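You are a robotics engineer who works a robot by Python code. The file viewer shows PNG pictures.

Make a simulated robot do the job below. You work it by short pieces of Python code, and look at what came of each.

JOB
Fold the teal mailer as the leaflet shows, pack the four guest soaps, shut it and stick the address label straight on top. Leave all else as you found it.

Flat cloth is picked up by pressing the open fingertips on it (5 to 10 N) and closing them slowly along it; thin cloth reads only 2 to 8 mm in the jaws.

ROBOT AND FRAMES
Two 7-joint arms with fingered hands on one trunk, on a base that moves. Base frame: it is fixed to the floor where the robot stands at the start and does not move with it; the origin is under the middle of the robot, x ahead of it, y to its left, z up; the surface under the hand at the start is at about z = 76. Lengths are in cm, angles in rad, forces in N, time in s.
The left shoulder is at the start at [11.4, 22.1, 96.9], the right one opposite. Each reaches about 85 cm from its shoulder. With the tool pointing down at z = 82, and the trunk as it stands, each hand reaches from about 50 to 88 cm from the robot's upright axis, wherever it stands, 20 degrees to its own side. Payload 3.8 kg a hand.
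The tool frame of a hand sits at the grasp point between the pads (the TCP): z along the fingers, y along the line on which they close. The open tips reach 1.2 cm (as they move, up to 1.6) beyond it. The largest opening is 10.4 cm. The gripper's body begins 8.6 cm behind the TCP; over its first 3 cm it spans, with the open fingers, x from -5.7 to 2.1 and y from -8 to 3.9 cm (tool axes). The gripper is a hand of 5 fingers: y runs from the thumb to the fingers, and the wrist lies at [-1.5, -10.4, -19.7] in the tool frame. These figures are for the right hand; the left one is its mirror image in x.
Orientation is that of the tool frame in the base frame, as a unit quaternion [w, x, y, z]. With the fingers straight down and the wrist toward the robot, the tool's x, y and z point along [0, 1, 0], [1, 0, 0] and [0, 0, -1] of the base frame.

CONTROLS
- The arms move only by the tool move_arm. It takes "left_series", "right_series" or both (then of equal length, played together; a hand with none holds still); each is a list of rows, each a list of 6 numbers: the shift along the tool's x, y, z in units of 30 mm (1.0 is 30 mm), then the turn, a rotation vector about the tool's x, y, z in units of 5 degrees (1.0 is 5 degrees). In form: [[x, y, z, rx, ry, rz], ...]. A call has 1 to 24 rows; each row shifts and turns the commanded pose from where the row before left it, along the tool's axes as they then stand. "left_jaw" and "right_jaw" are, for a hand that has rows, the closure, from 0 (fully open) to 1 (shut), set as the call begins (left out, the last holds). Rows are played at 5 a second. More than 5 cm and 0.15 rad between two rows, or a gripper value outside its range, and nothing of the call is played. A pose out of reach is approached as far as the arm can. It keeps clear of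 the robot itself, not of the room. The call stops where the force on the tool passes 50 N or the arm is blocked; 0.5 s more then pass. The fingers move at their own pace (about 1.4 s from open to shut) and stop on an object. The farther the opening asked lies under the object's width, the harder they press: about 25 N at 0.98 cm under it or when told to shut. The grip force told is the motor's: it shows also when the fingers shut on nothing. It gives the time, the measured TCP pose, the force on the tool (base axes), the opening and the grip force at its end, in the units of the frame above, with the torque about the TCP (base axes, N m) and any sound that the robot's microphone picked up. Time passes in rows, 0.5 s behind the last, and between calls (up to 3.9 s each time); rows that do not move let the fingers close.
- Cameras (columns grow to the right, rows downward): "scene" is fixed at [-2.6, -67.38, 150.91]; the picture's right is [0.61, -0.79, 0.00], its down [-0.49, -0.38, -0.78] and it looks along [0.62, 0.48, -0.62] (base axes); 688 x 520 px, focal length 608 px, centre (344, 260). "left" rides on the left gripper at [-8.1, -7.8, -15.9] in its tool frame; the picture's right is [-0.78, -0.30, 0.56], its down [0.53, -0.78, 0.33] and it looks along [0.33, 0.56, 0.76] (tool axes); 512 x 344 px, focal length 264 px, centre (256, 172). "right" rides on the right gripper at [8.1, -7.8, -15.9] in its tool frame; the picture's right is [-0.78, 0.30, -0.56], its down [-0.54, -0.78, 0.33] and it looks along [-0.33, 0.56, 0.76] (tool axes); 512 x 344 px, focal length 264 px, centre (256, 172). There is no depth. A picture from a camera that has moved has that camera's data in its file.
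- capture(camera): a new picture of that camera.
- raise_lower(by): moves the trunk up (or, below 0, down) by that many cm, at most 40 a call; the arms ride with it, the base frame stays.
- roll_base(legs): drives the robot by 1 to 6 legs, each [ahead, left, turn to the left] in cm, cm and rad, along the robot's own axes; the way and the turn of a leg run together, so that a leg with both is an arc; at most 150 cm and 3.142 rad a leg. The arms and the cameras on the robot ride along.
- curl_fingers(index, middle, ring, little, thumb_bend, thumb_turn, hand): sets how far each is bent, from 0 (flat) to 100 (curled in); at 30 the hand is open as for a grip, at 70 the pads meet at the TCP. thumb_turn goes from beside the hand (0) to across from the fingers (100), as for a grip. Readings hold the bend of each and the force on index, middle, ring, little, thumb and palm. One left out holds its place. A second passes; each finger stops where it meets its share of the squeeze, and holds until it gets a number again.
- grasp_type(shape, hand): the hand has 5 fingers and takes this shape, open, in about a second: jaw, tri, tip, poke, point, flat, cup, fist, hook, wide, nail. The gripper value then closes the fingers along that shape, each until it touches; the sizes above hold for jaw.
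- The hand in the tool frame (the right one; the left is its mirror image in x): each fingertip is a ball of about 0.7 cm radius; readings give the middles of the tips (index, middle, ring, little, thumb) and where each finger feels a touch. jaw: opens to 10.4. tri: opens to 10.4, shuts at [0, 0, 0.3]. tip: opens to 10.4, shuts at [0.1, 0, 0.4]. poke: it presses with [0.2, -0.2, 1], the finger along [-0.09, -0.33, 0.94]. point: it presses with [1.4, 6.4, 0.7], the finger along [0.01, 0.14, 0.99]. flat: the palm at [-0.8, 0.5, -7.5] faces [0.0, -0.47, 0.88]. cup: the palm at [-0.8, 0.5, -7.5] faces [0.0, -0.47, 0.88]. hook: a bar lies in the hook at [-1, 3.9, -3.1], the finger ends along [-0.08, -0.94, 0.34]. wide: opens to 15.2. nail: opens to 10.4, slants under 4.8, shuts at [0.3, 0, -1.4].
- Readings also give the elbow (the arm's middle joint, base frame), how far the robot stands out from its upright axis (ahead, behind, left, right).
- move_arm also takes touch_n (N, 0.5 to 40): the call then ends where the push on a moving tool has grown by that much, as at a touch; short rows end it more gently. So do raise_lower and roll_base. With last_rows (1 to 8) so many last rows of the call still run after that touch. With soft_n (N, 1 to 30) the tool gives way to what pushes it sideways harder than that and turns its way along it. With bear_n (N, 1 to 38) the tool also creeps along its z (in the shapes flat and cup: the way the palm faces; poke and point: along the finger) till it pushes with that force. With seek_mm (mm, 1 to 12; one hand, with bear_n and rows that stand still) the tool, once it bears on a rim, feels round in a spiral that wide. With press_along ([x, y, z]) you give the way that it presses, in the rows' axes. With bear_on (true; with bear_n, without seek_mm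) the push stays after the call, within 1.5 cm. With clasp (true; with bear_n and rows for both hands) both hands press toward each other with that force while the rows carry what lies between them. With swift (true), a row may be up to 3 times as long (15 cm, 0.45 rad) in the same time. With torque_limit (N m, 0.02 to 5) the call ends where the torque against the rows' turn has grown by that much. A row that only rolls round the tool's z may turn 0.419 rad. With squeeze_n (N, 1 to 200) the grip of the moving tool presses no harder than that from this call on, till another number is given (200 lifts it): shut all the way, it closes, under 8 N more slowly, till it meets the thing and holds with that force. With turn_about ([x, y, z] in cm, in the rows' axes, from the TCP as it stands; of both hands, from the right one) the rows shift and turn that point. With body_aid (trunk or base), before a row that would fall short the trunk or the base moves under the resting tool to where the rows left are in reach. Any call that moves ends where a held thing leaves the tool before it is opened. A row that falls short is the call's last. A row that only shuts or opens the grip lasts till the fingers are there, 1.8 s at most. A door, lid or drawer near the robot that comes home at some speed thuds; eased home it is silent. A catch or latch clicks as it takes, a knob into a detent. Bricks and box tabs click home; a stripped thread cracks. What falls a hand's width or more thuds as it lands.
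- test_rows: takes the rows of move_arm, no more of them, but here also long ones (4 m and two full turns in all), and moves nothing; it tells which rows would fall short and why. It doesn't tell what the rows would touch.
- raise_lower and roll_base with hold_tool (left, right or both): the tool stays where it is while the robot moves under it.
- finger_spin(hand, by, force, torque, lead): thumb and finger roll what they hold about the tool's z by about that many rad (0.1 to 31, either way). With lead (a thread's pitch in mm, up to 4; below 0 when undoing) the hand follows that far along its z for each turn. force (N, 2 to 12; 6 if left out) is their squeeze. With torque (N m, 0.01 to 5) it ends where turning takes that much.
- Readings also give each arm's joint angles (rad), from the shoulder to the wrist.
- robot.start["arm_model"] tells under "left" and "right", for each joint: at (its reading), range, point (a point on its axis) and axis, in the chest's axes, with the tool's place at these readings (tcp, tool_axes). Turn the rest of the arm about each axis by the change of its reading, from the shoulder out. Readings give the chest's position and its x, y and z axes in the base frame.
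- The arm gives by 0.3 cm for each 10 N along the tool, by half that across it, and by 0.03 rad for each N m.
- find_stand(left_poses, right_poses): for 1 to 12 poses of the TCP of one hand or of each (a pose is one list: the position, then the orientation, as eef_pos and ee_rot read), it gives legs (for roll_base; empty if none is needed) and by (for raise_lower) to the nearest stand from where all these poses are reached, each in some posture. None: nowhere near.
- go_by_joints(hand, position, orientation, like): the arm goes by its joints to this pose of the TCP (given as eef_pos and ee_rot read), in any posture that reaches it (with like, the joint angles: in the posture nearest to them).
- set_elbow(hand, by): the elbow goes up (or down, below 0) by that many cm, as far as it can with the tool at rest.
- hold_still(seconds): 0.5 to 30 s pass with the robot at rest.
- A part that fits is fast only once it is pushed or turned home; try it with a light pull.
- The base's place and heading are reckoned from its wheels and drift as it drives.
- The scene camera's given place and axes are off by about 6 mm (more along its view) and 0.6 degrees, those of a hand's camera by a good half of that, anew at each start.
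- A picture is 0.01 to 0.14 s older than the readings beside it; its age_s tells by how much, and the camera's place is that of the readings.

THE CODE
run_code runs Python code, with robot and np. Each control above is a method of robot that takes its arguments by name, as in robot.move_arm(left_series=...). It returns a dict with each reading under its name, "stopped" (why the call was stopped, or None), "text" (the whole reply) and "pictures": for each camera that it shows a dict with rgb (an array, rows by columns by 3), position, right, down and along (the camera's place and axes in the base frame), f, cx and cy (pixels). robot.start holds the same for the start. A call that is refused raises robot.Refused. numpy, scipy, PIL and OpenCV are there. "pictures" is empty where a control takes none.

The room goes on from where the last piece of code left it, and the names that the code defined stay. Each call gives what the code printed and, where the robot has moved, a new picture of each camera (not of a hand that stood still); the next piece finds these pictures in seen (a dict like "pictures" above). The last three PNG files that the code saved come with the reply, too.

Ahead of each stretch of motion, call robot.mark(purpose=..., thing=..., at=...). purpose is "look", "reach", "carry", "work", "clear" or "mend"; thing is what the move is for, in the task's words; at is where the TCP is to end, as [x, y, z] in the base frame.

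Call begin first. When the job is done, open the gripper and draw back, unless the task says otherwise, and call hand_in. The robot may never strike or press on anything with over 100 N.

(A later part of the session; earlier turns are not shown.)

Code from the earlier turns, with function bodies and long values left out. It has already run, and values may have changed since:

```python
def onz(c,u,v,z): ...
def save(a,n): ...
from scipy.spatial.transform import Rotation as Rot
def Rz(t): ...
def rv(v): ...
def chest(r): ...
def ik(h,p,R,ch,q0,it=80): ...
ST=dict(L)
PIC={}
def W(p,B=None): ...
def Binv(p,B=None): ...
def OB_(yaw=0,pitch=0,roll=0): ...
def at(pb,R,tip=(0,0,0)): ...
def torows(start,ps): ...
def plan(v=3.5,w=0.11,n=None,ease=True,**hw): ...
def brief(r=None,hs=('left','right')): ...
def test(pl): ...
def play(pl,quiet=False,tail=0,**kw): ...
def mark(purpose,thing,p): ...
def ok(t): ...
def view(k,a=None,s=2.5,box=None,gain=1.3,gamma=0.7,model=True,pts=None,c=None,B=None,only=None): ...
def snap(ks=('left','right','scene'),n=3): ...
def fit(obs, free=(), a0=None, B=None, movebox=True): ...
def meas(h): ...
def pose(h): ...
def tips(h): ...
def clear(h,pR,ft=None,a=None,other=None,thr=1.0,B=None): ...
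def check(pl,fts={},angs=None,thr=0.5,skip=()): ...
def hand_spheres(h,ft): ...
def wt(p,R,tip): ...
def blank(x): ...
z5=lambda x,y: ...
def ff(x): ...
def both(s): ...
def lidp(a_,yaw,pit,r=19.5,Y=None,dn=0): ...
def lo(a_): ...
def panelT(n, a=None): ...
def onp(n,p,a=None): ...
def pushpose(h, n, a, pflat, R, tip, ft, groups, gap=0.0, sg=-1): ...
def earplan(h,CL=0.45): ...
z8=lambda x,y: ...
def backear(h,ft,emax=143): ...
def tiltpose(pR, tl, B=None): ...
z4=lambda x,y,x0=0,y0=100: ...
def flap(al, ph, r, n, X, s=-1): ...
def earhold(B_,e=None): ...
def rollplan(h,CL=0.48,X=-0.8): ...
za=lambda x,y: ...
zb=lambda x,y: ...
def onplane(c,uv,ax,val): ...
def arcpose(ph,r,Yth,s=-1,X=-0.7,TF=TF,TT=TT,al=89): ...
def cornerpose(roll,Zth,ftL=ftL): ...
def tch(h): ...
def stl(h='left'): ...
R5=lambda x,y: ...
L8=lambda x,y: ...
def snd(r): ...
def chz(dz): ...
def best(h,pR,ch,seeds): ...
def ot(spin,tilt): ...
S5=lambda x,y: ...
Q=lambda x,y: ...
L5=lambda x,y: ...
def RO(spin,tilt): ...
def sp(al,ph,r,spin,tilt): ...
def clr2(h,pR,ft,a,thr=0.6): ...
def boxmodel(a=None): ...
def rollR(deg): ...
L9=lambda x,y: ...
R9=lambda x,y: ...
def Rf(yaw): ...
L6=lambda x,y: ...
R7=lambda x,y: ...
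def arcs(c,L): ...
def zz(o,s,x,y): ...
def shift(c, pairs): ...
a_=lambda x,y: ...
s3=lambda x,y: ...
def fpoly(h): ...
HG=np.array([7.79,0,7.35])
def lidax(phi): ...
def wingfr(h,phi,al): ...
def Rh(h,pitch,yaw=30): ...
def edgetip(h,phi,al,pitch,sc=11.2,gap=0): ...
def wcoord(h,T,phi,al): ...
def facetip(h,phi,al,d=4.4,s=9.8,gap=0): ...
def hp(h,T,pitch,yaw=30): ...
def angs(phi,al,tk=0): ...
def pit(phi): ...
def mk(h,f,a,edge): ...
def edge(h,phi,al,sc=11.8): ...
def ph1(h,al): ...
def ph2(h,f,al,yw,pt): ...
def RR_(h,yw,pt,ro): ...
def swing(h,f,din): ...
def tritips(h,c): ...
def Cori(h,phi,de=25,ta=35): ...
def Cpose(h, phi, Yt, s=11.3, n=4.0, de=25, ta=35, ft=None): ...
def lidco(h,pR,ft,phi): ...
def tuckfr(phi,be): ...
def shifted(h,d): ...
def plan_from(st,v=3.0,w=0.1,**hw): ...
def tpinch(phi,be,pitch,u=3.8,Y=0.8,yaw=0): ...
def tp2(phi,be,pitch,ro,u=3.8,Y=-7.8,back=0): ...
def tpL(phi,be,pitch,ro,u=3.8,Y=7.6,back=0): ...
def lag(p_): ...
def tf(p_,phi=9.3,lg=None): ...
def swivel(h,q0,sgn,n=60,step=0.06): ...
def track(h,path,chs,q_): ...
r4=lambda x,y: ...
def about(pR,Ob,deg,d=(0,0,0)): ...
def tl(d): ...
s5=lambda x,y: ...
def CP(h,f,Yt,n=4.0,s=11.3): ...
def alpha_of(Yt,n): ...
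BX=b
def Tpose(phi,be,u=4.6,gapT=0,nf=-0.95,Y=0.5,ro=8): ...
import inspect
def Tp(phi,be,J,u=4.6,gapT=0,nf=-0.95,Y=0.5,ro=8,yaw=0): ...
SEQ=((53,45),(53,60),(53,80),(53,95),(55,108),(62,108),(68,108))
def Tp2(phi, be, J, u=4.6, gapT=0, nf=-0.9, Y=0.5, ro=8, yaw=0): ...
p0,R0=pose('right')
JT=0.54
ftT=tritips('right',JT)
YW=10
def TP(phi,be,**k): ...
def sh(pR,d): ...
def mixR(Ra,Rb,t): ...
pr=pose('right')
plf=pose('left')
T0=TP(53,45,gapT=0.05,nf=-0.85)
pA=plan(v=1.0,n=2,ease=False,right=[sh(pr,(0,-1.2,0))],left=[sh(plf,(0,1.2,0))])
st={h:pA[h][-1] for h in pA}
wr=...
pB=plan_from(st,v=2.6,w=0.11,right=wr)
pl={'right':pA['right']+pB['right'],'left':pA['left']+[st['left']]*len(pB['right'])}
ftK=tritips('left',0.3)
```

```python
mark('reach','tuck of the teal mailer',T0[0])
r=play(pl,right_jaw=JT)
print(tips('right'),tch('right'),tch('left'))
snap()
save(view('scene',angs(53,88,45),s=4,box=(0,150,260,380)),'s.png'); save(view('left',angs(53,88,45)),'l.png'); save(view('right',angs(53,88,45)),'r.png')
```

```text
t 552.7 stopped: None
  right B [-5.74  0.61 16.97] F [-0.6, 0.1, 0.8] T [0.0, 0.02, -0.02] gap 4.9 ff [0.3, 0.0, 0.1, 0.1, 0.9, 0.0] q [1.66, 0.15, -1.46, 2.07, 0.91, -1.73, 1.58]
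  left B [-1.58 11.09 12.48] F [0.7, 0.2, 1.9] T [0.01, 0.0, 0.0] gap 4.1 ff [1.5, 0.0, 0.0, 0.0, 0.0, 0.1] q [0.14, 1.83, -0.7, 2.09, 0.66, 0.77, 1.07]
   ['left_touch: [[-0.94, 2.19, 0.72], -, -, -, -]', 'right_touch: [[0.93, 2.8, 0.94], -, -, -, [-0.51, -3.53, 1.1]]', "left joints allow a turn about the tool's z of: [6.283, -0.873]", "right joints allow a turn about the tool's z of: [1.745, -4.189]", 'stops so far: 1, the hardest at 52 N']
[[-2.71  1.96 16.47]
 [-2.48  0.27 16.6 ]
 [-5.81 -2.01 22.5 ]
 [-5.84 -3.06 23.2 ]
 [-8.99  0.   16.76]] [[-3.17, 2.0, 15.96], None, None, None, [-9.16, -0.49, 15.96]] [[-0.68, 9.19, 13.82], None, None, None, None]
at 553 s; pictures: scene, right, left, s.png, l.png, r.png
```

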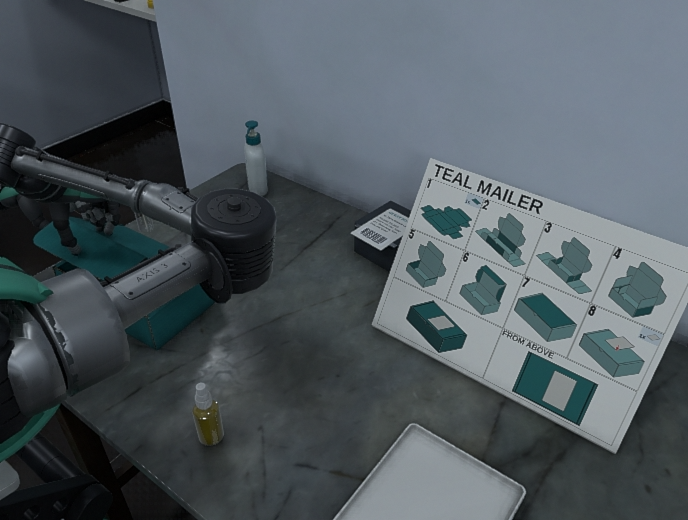

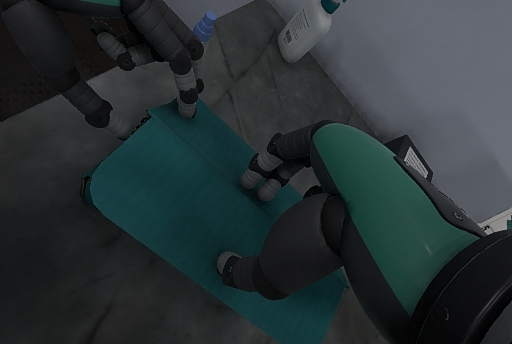

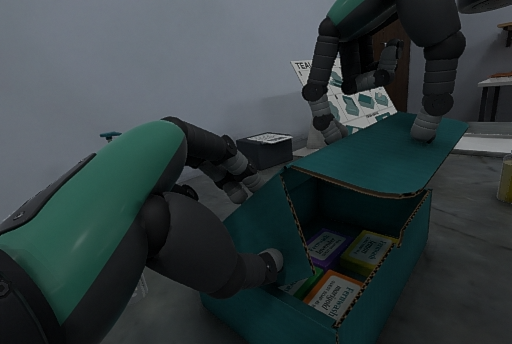

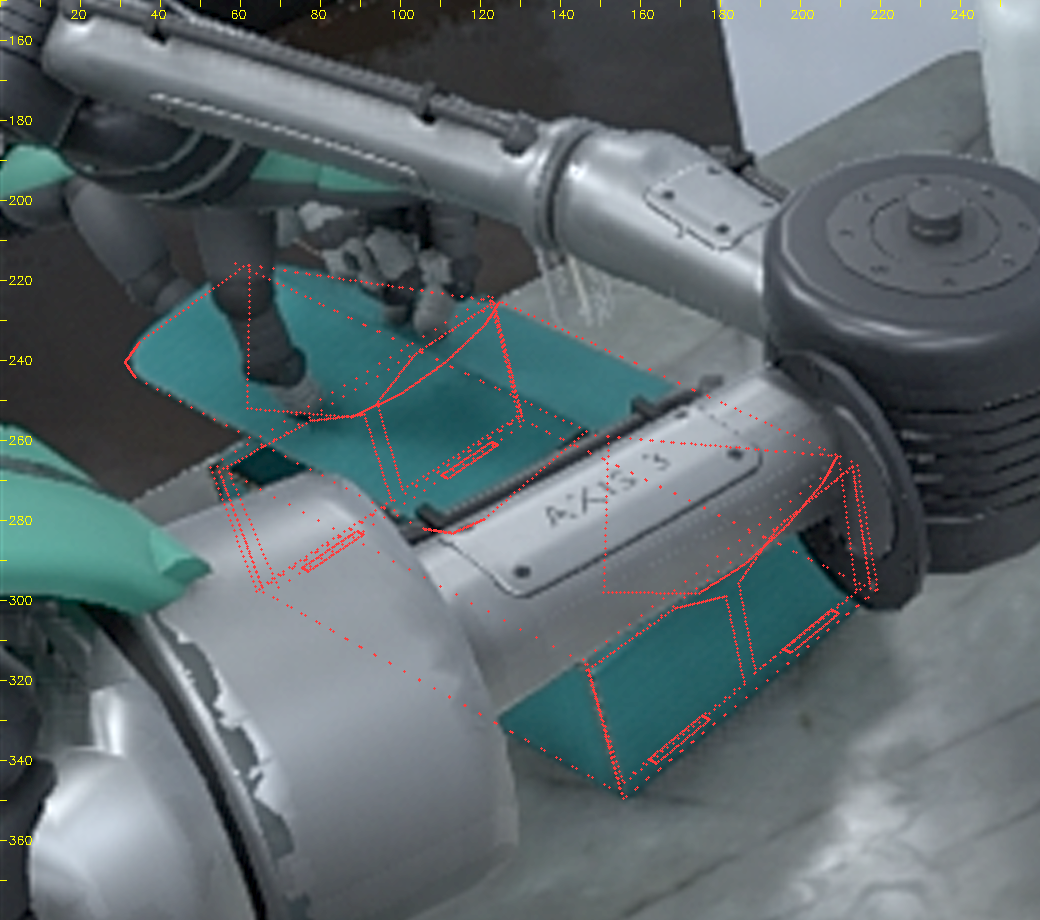

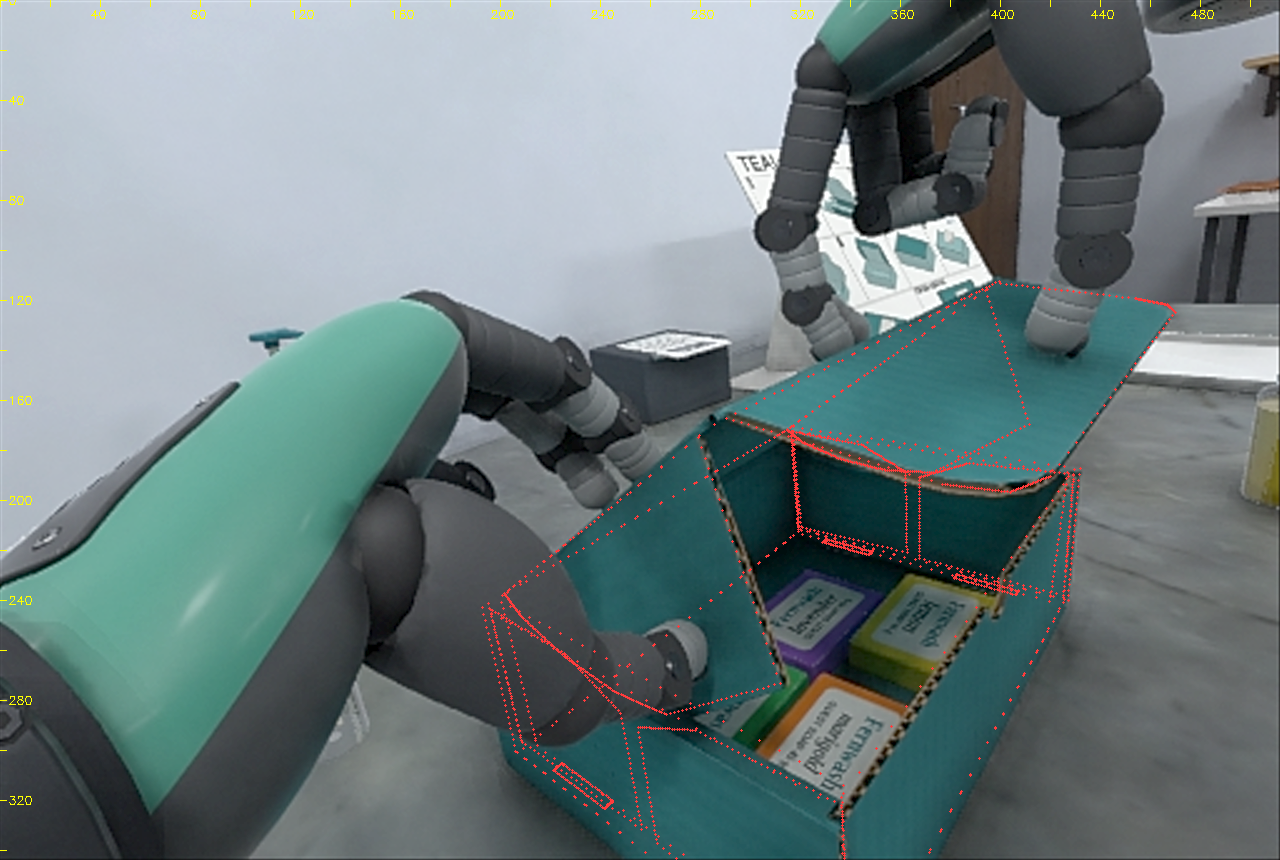

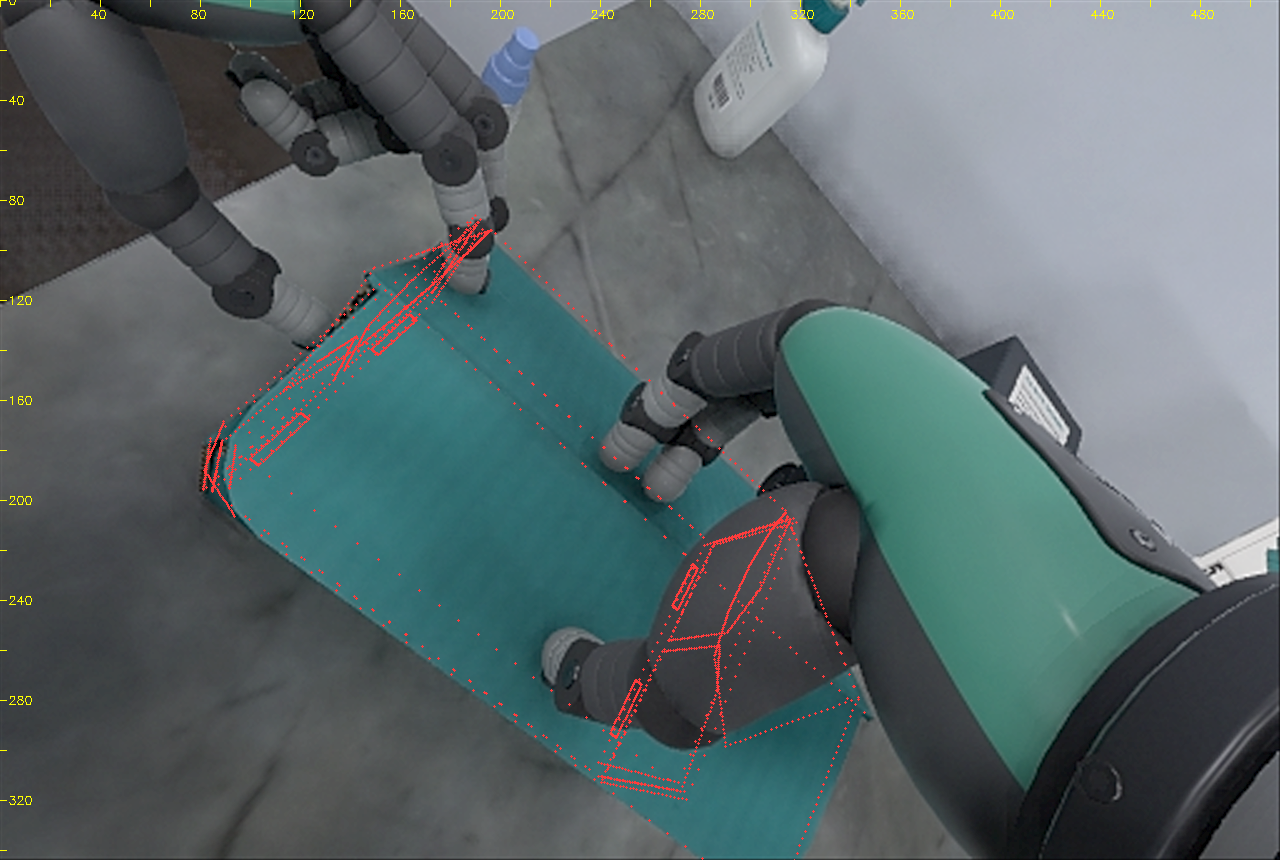

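```python
JK=0.3; ftK=tritips('left',JK)
RK=OB_(-87,12,4); K=at((8.75,-2.0,5.0),RK,ftK[0])
print(Binv(ftK@RK.T+K[0]).round(1),clear('left',K,ftK,angs(53,88,45),(T0,ftT),1.0))
plf=pose('left'); print(np.degrees(np.linalg.norm(Rot.from_matrix(plf[1].T@RK).as_rotvec())), Binv(K[0]))
wl=[sh(plf,(0.3,2.2,1.6)),(W((2.5,14.0,16.5)),mixR(plf[1],RK,0.25)),(W((8.5,10.0,15.0)),mixR(plf[1],RK,0.65)),(W(Binv(K[0])+[2.0,1.5,4.5]),mixR(plf[1],RK,0.97)),sh(K,(1.0,0,0.5)),sh(K,(0.3,0,0))]
pl=plan(v=2.8,w=0.11,left=wl)
t=test(pl)
for i,pR in enumerate(pl['left']): print(i,Binv(pR[0]).round(1),(pR[0]+pR[1]@np.array([1.5,-10.4,-19.7])).round(1),clear('left',pR,ftK,angs(53,88,45),(meas('right'),None),1.0))
tr_=track('left',pl['left'],chest(ST),ST['left_joint angles'])
for x in tr_: print(x[0].round(2),round(x[1],2),round(x[2],2))
```

```text
[[ 8.8 -2.   5. ]
 [10.5 -1.9  5.1]
 [11.4  4.3 10. ]
 [12.5  4.7 10.6]
 [ 9.2  6.6  3.3]] {'th-B': -0.1, 'f0-B': -0.1, 'th-lid': -0.1, 'f0-lid': -0.0, 'f0t-B': 0.1, 'tht-B': 0.5, 'thb-lid': 0.8, 'f0t-lid': 0.8, 'thb-B': 0.9}
58.81190335239789 [9.37 2.37 4.51]
test 14 rows: every row is in reach
left fingertips at the last pose, as now bent (base frame): [[51.1, 12.1, 80.7], [52.9, 12.2, 80.8], [53.5, 17.0, 86.0], [54.5, 17.4, 86.7], [51.3, 17.6, 79.7]]
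0 [-1.4 12.4 13.3] [30.7 43.8 94.9] {}
1 [-1.  13.6 14.7] [31.5 45.  96.7] {}
2 [ 0.6 14.  15.9] [34.1 45.6 99.2] {}
3 [ 2.4 14.  16.5] [ 36.9  45.6 101. ] {}
4 [ 4.  13.6 16.4] [ 39.4  45.  102.2] {}
5 [ 5.6 12.6 16.1] [ 42.   43.8 103.1] {}
6 [ 7.2 11.4 15.6] [ 44.4  42.1 103.9] {}
7 [ 8.5 10.  15. ] [ 46.4  40.1 104.5] {}
8 [ 9.6  8.4 13.9] [ 48.3  37.8 104.5] {}
9 [10.7  6.4 12.2] [ 50.   35.  103.8] {}
10 [11.3  4.6 10. ] [ 51.1  32.2 102.7] {}
11 [11.2  3.3  7.8] [ 51.4  30.3 101. ] {}
12 [10.5  2.4  5.3] [50.8 29.2 98.7] {}
13 [9.7 2.4 4.5] [49.9 29.1 97.9] {'th-B': 0.2, 'f0-B': 0.2, 'th-lid': 0.2, 'f0-lid': 0.3, 'f0t-B': 0.4, 'tht-B': 0.8, 'thb-lid': 1.0}
[ 0.22  1.85 -0.77  2.08  0.63  0.8   1.12] 0.0 0.44
[ 0.29  1.88 -0.78  2.05  0.56  0.82  1.2 ] 0.0 0.46
[ 0.29  1.86 -0.68  2.    0.39  0.81  1.34] 0.0 0.51
[ 0.2   1.81 -0.49  1.94  0.21  0.81  1.48] 0.0 0.58
[-0.01  1.74 -0.19  1.88  0.    0.81  1.61] 0.0 0.64
[-0.35  1.87  0.11  1.82  0.09  0.82  1.51] 0.0 0.69
[-0.48  2.    0.21  1.77  0.17  0.82  1.42] 0.0 0.56
[-0.57  2.09  0.3   1.73  0.16  0.81  1.39] 0.0 0.47
[-0.66  2.17  0.38  1.69  0.14  0.79  1.37] 0.0 0.4
[-0.76  2.25  0.46  1.66  0.11  0.75  1.35] 0.0 0.32
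[-0.84  2.32  0.52  1.62  0.05  0.7   1.34] 0.0 0.25
[-0.9   2.36  0.55  1.62  0.03  0.66  1.32] 0.0 0.2
[-0.95  2.39  0.55  1.62  0.06  0.61  1.26] 0.0 0.18
[-0.95  2.38  0.54  1.65  0.08  0.58  1.23] 0.0 0.18
at 553 s; pictures: scene
```

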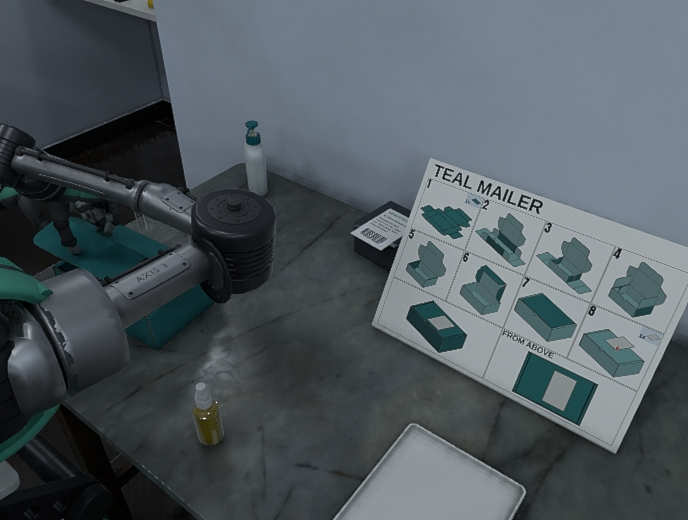

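```python
pl['left'][-1]=sh(K,(0.15,0,0))
mark('reach','back wall of the teal mailer',pl['left'][-1][0])
r=play(pl,left_jaw=JK); brief()
print(tips('left'),tch('left'),tch('right'))
snap()
save(view('scene',angs(53,88,45),s=4,box=(0,150,260,380)),'s.png'); save(view('left',angs(53,88,45)),'l.png'); save(view('right',angs(53,88,45)),'r.png')
```

```text
t 555.9 stopped: None
  left B [9.44 2.44 4.35] F [0.0, -0.5, -0.3] T [0.02, -0.01, 0.0] gap 7.52 ff [0.0, 0.0, 0.0, 0.1, 0.0, 0.0] q [-0.93, 2.42, 0.48, 1.66, 0.18, 0.58, 1.15]
   ['right_touch: [[0.88, 2.69, 0.91], -, -, -, -]', "left joints allow a turn about the tool's z of: [0.873, -1.396]", 'stops so far: 1, the hardest at 52 N']
t 555.9 stopped: None
  left B [9.44 2.44 4.35] F [0.0, -0.5, -0.3] T [0.02, -0.01, 0.0] gap 7.52 ff [0.0, 0.0, 0.0, 0.1, 0.0, 0.0] q [-0.93, 2.42, 0.48, 1.66, 0.18, 0.58, 1.15]
  right B [-5.76  0.56 16.95] F [1.3, -0.5, 1.0] T [-0.04, 0.02, 0.01] gap 4.85 ff [0.5, 0.0, 0.0, 0.0, 0.1, 0.0] q [1.66, 0.15, -1.46, 2.07, 0.91, -1.73, 1.58]
[[ 8.78 -2.01  4.8 ]
 [10.59 -1.79  4.98]
 [11.47  4.42  9.69]
 [12.56  4.69 10.54]
 [ 9.26  6.78  3.12]] [[8.66, 0.09, 4.03], None, None, None, None] [[-3.28, 1.88, 15.97], None, None, None, None]
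at 556 s; pictures: scene, left, s.png, l.png, r.png
```

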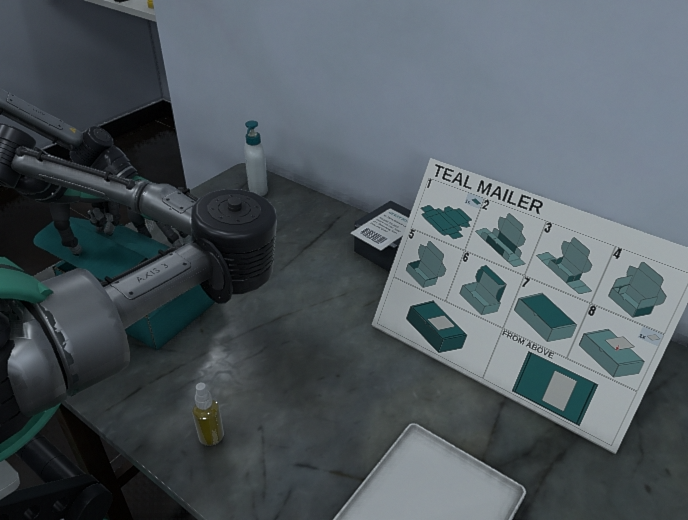

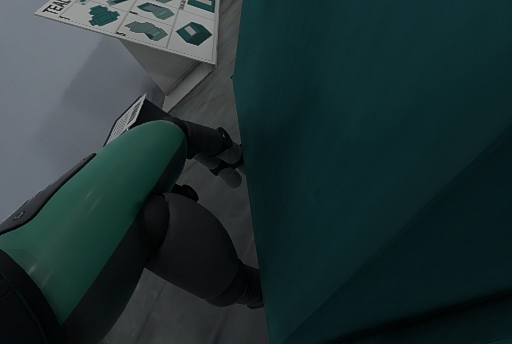

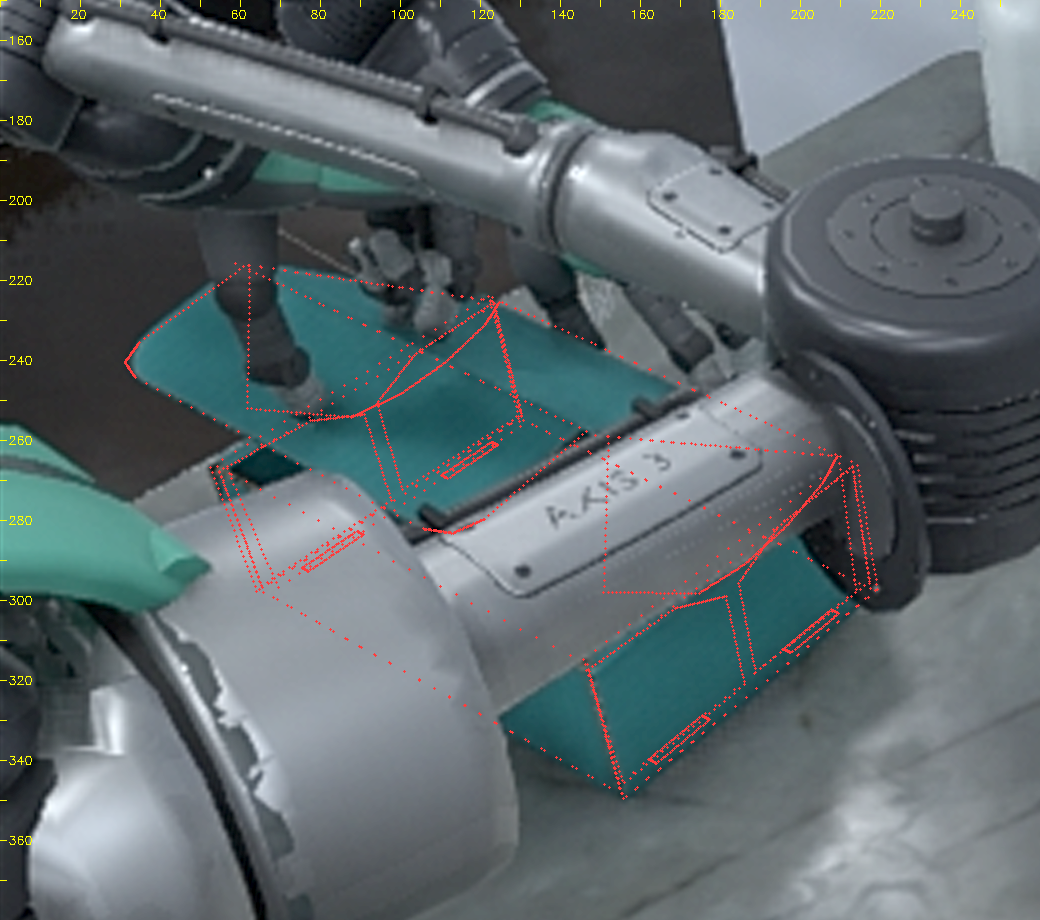

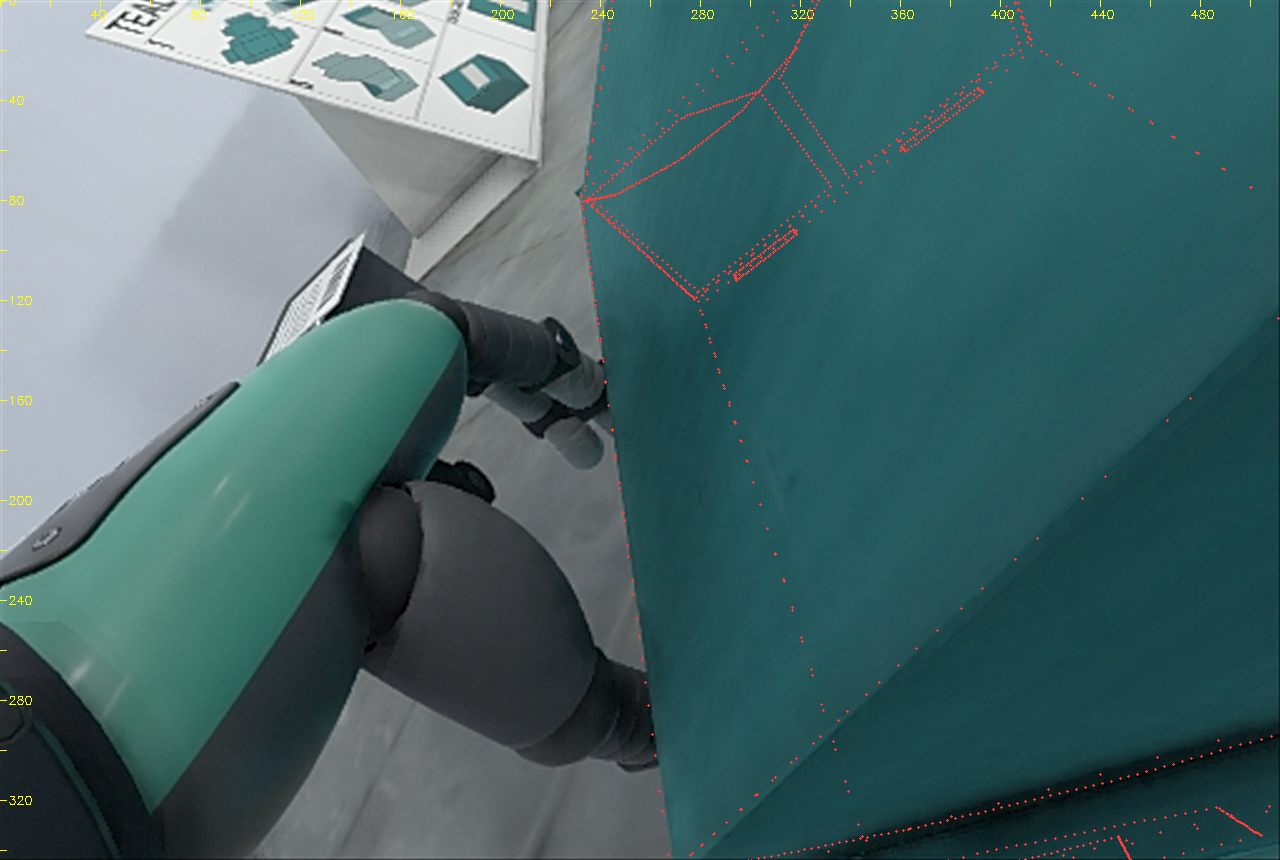

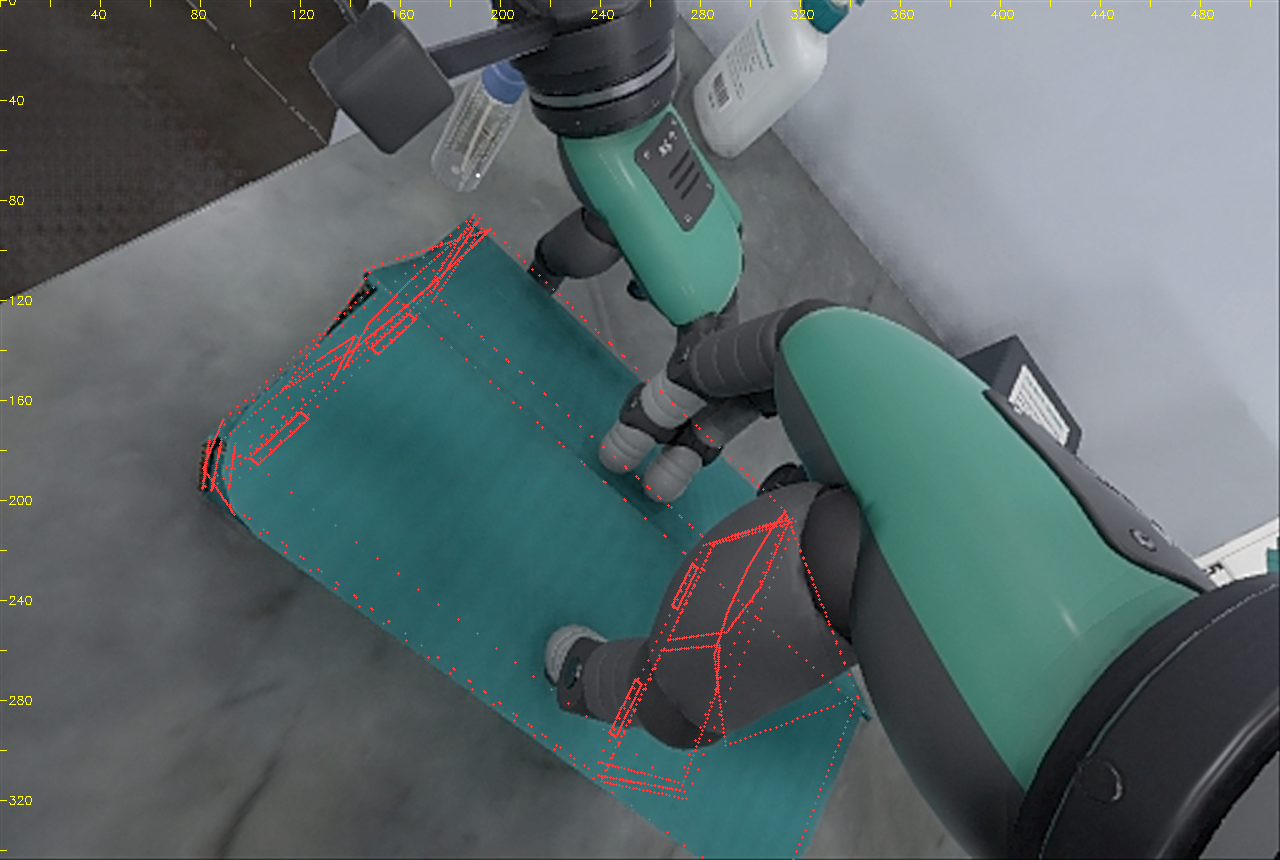

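```python
seq=[(53,49),(53,56),(53,64),(53,72),(53,80),(53,87),(53.5,94),(54,100),(54.5,104)]
pl={'right':[sh(TP(f,b,gapT=-0.1,nf=-0.85),(0.25*min(1,(b-45)/30),0,0)) for f,b in seq]}
check(pl,{'right':ftT},[angs(f,88,b) for f,b in seq],0.6); t=test(pl)
if ok(t):
    mark('work','tuck of the teal mailer',pl['right'][-1][0])
    r=play(pl); brief()
    print(tips('right'),tch('right'),tch('left'))
    snap()
    A=angs(54.5,88,104)
    save(view('scene',A,s=4,box=(0,150,260,380)),'s.png'); save(view('left',A),'l.png'); save(view('right',A),'r.png')
```

```text
check right {'tht-tuck': (-0.3, 7), 'f0t-lid': (0.1, 0), 'f1t-lid': (0.2, 0), 'f2-lid': (0.4, 8), 'f2-tuck': (0.4, 8)}
test 9 rows: every row is in reach
right fingertips at the last pose, as now bent (base frame): [[40.7, 13.6, 91.2], [41.1, 11.8, 91.3], [35.6, 8.8, 94.5], [35.4, 7.6, 95.1], [35.6, 11.3, 88.2]]
t 558.2 stopped: None
  right B [-3.95  0.44 13.77] F [-3.7, -0.8, 2.2] T [-0.09, 0.14, -0.02] gap 4.75 ff [0.1, 0.0, 0.0, 0.1, 4.4, 0.0] q [1.7, 0.11, -1.84, 2.23, 0.28, -1.78, 1.88]
   ['left_touch: [[-1.73, 4.58, -2.07], -, -, -, -]', 'right_touch: [-, -, -, -, [-0.04, -2.93, 0.78]]', "right joints allow a turn about the tool's z of: [1.047, -2.094]", 'stops so far: 1, the hardest at 52 N']
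t 558.2 stopped: None
  left B [9.46 2.43 4.36] F [1.0, 0.4, 0.4] T [-0.03, 0.06, 0.05] gap 6.56 ff [0.7, 0.0, 0.1, 0.0, 0.0, 0.0] q [-0.92, 2.42, 0.48, 1.66, 0.18, 0.58, 1.15]
  right B [-3.95  0.44 13.77] F [-3.7, -0.8, 2.2] T [-0.09, 0.14, -0.02] gap 4.75 ff [0.1, 0.0, 0.0, 0.1, 4.4, 0.0] q [1.7, 0.11, -1.84, 2.23, 0.28, -1.78, 1.88]
[[-1.3   1.78 14.99]
 [-1.    0.07 15.12]
 [-6.76 -2.66 18.38]
 [-7.1  -3.76 18.89]
 [-6.51 -0.07 12.09]] [None, None, None, None, [-6.19, 0.0, 11.76]] [[7.81, -1.75, 7.21], None, None, None, None]
at 558 s; pictures: scene, right, left, s.png, l.png, r.png
```

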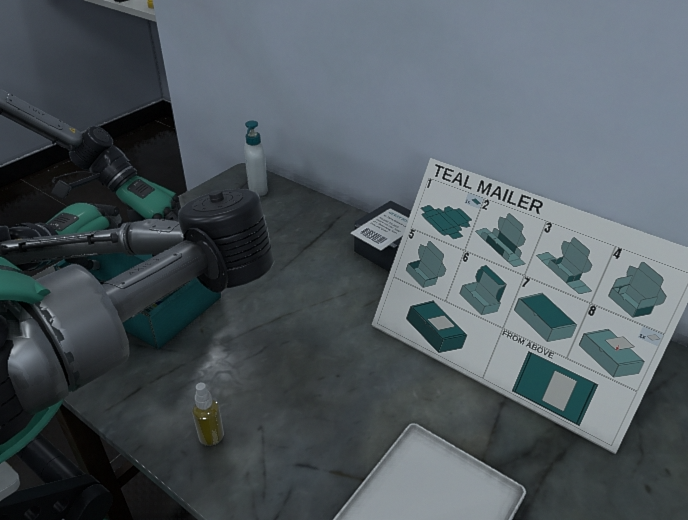

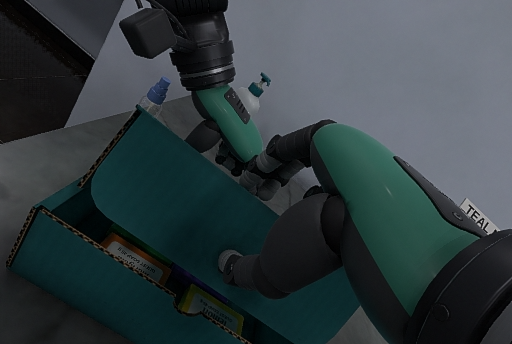

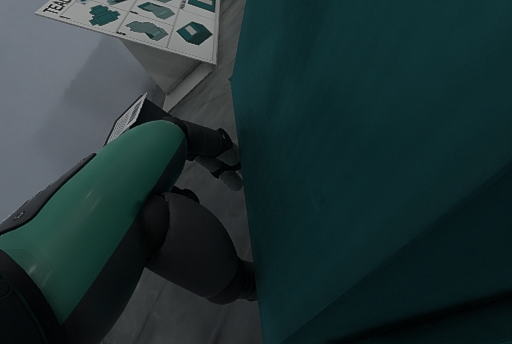

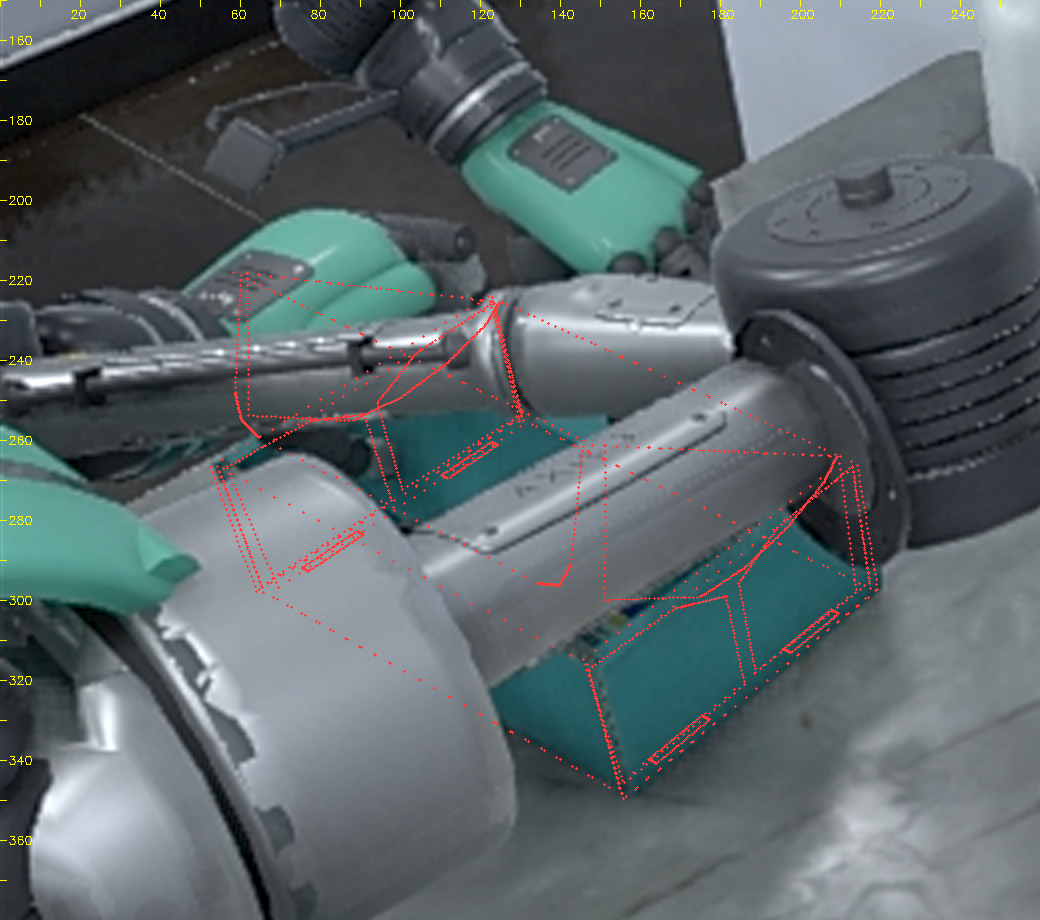

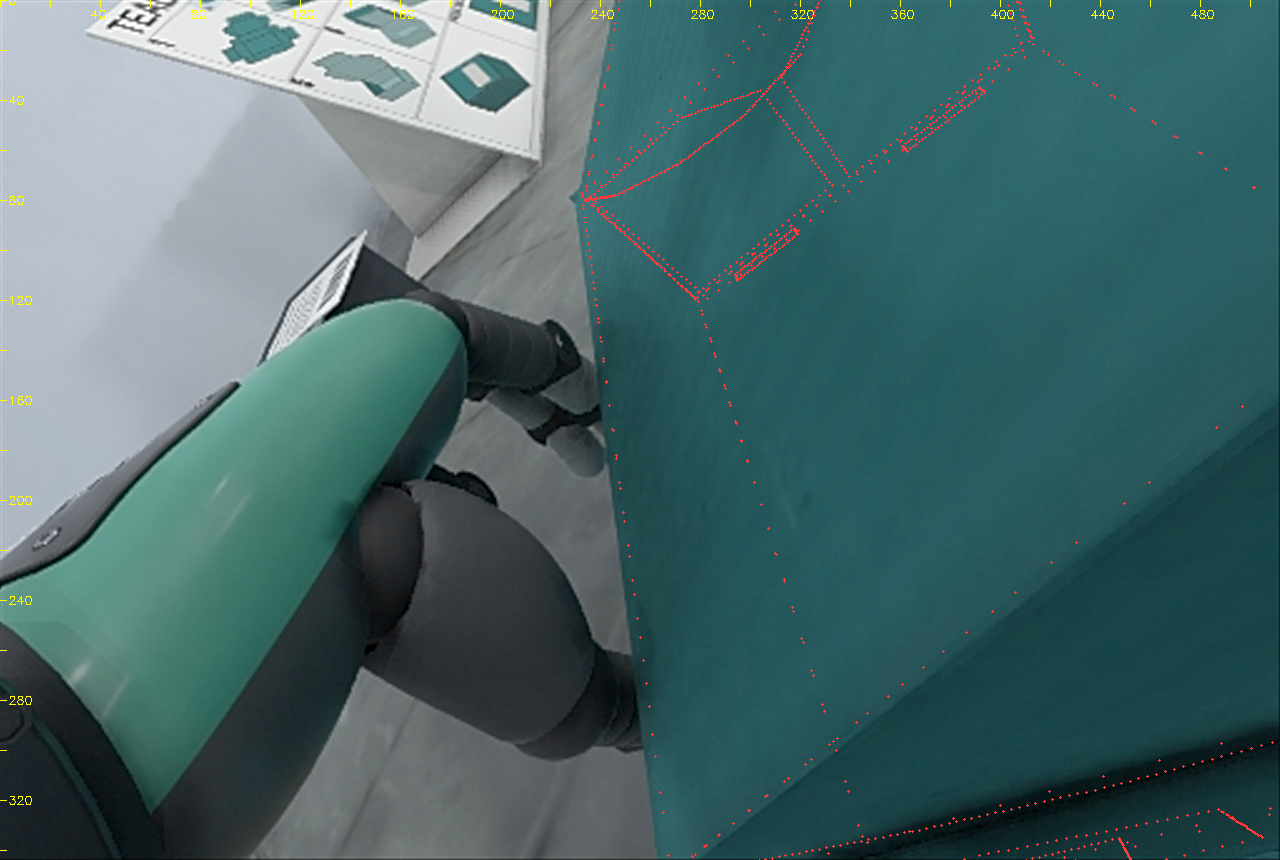

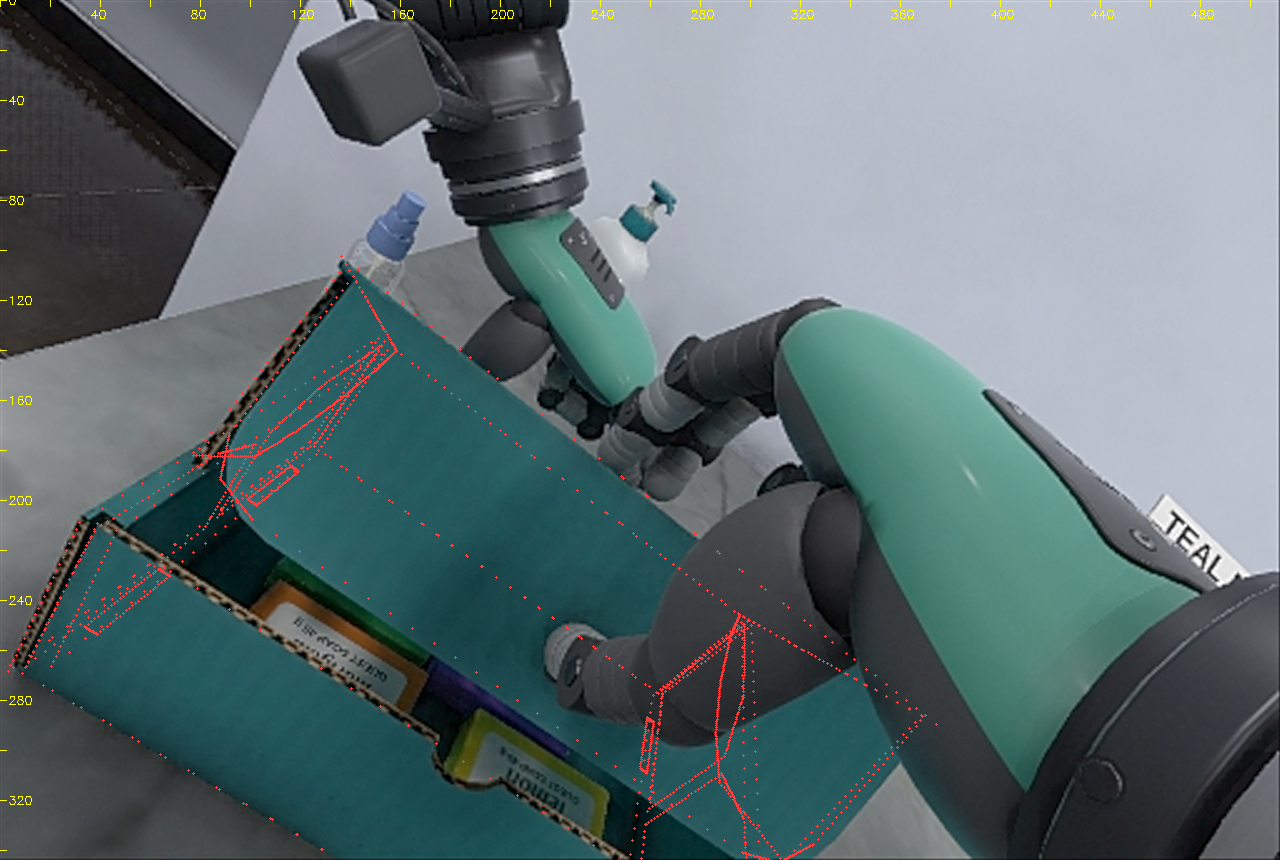

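```python
M=boxmodel(angs(54.5,88,104)); print(M['tuck'].round(2)); print(M['F'].round(2)); print(M['lid'].round(2))
save(view('right',angs(54.5,88,104),s=6,box=(0,90,220,344),model=False),'r.png')
```

```text
[[ -4.41 -10.3   16.08]
 [ -6.36 -10.3   11.15]
 [ -6.77  -9.8   10.12]
 [ -6.91  -8.6    9.75]
 [ -6.91   8.6    9.75]
 [ -6.77   9.8   10.12]
 [ -6.36  10.3   11.15]
 [ -4.41  10.3   16.08]]
[[ -7.65 -11.5    0.  ]
 [ -7.62 -11.5    7.35]
 [ -7.62  11.5    7.35]
 [ -7.65  11.5    0.  ]]
[[  7.79 -10.8    7.35]
 [ -4.41 -10.8   16.08]
 [ -4.41  10.8   16.08]
 [  7.79  10.8    7.35]]
at 558 s; pictures: r.png
```

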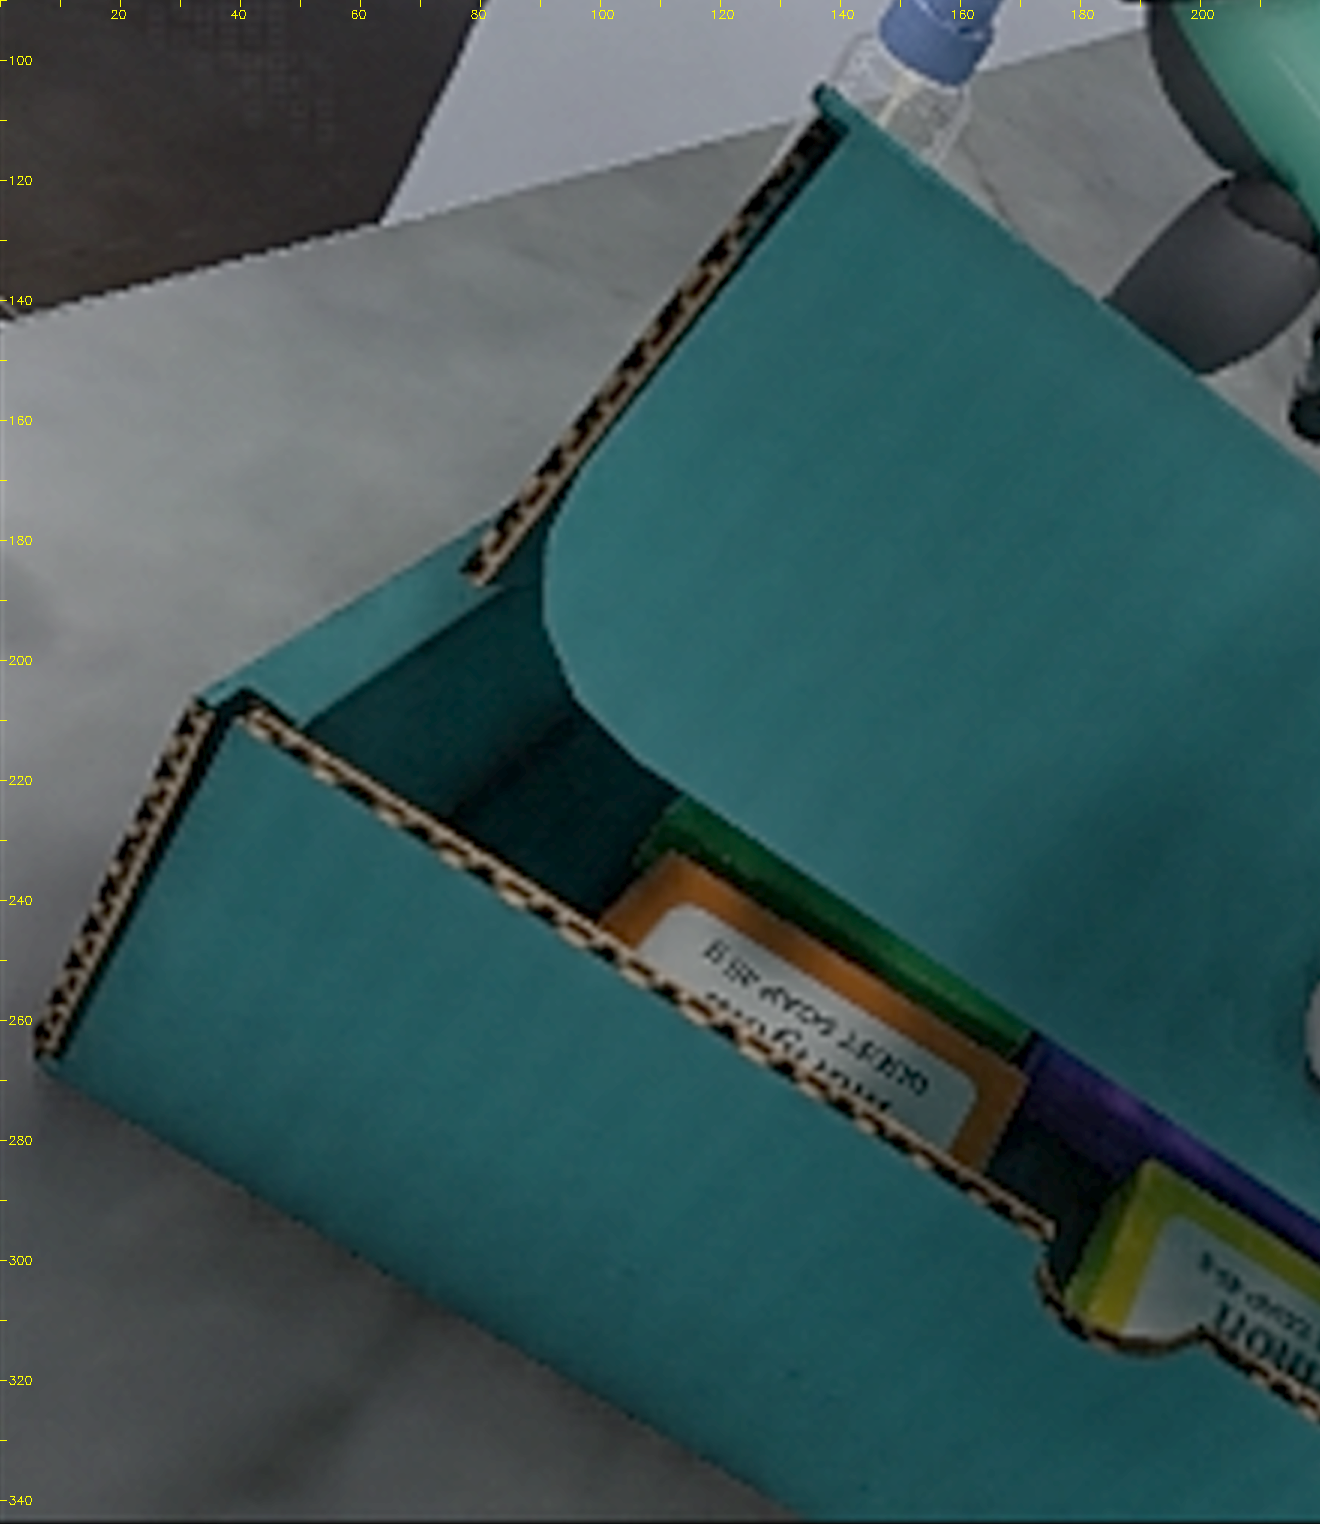

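```python
P6=lambda x,y:(x/6,90+y/6)
obs=[('right','F',(1,2),P6(260,715)),('right','F',(1,2),P6(1040,1222)),('right','F',3,P6(55,1065)),('right','F',(0,3),P6(800,1518)),
('right','tuck',(3,4),P6(660,778)),('right','tuck',(3,4),P6(1310,1208)),('right','tuck',(6,7),P6(600,445)),('right','lid',2,P6(822,92)),('right','lid',(1,2),P6(1310,470)),
('left','lid',(0,3),Q(583,205)),('left','lid',(0,3),Q(652,850)),('left','lid',0,Q(580,203)),('scene','F',0,(156.3,349.3))]
b1,a1=fit(obs,('lid','tuck'),angs(54.5,88,104))
print(boxmodel(a1)['tuck'].round(2))
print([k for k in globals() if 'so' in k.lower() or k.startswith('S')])
c=PIC['right']
for nm,uv in (('or far-left',(680,852)),('or far-right',(1030,1075)),('ye far-left',(1150,1160))):
    print(nm,[Binv(onz(c,*P6(*uv),76.28+hh),b1).round(2) for hh in (1.5,2.0)])
```

```text
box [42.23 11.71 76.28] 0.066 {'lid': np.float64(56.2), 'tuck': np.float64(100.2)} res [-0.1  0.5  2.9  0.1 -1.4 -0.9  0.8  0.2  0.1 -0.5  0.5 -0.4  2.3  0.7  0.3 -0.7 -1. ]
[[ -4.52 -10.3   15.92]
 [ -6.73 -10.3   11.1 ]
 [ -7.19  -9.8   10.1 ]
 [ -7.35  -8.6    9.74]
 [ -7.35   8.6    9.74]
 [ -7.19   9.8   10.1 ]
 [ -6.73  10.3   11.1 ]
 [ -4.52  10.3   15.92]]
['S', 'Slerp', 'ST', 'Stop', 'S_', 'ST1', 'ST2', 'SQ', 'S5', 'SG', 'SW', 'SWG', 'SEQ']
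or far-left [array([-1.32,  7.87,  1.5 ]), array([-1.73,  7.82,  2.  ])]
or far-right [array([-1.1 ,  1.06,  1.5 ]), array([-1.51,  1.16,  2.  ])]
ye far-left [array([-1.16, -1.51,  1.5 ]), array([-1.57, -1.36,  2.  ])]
at 558 s; pictures: none, as the robot has not moved
```

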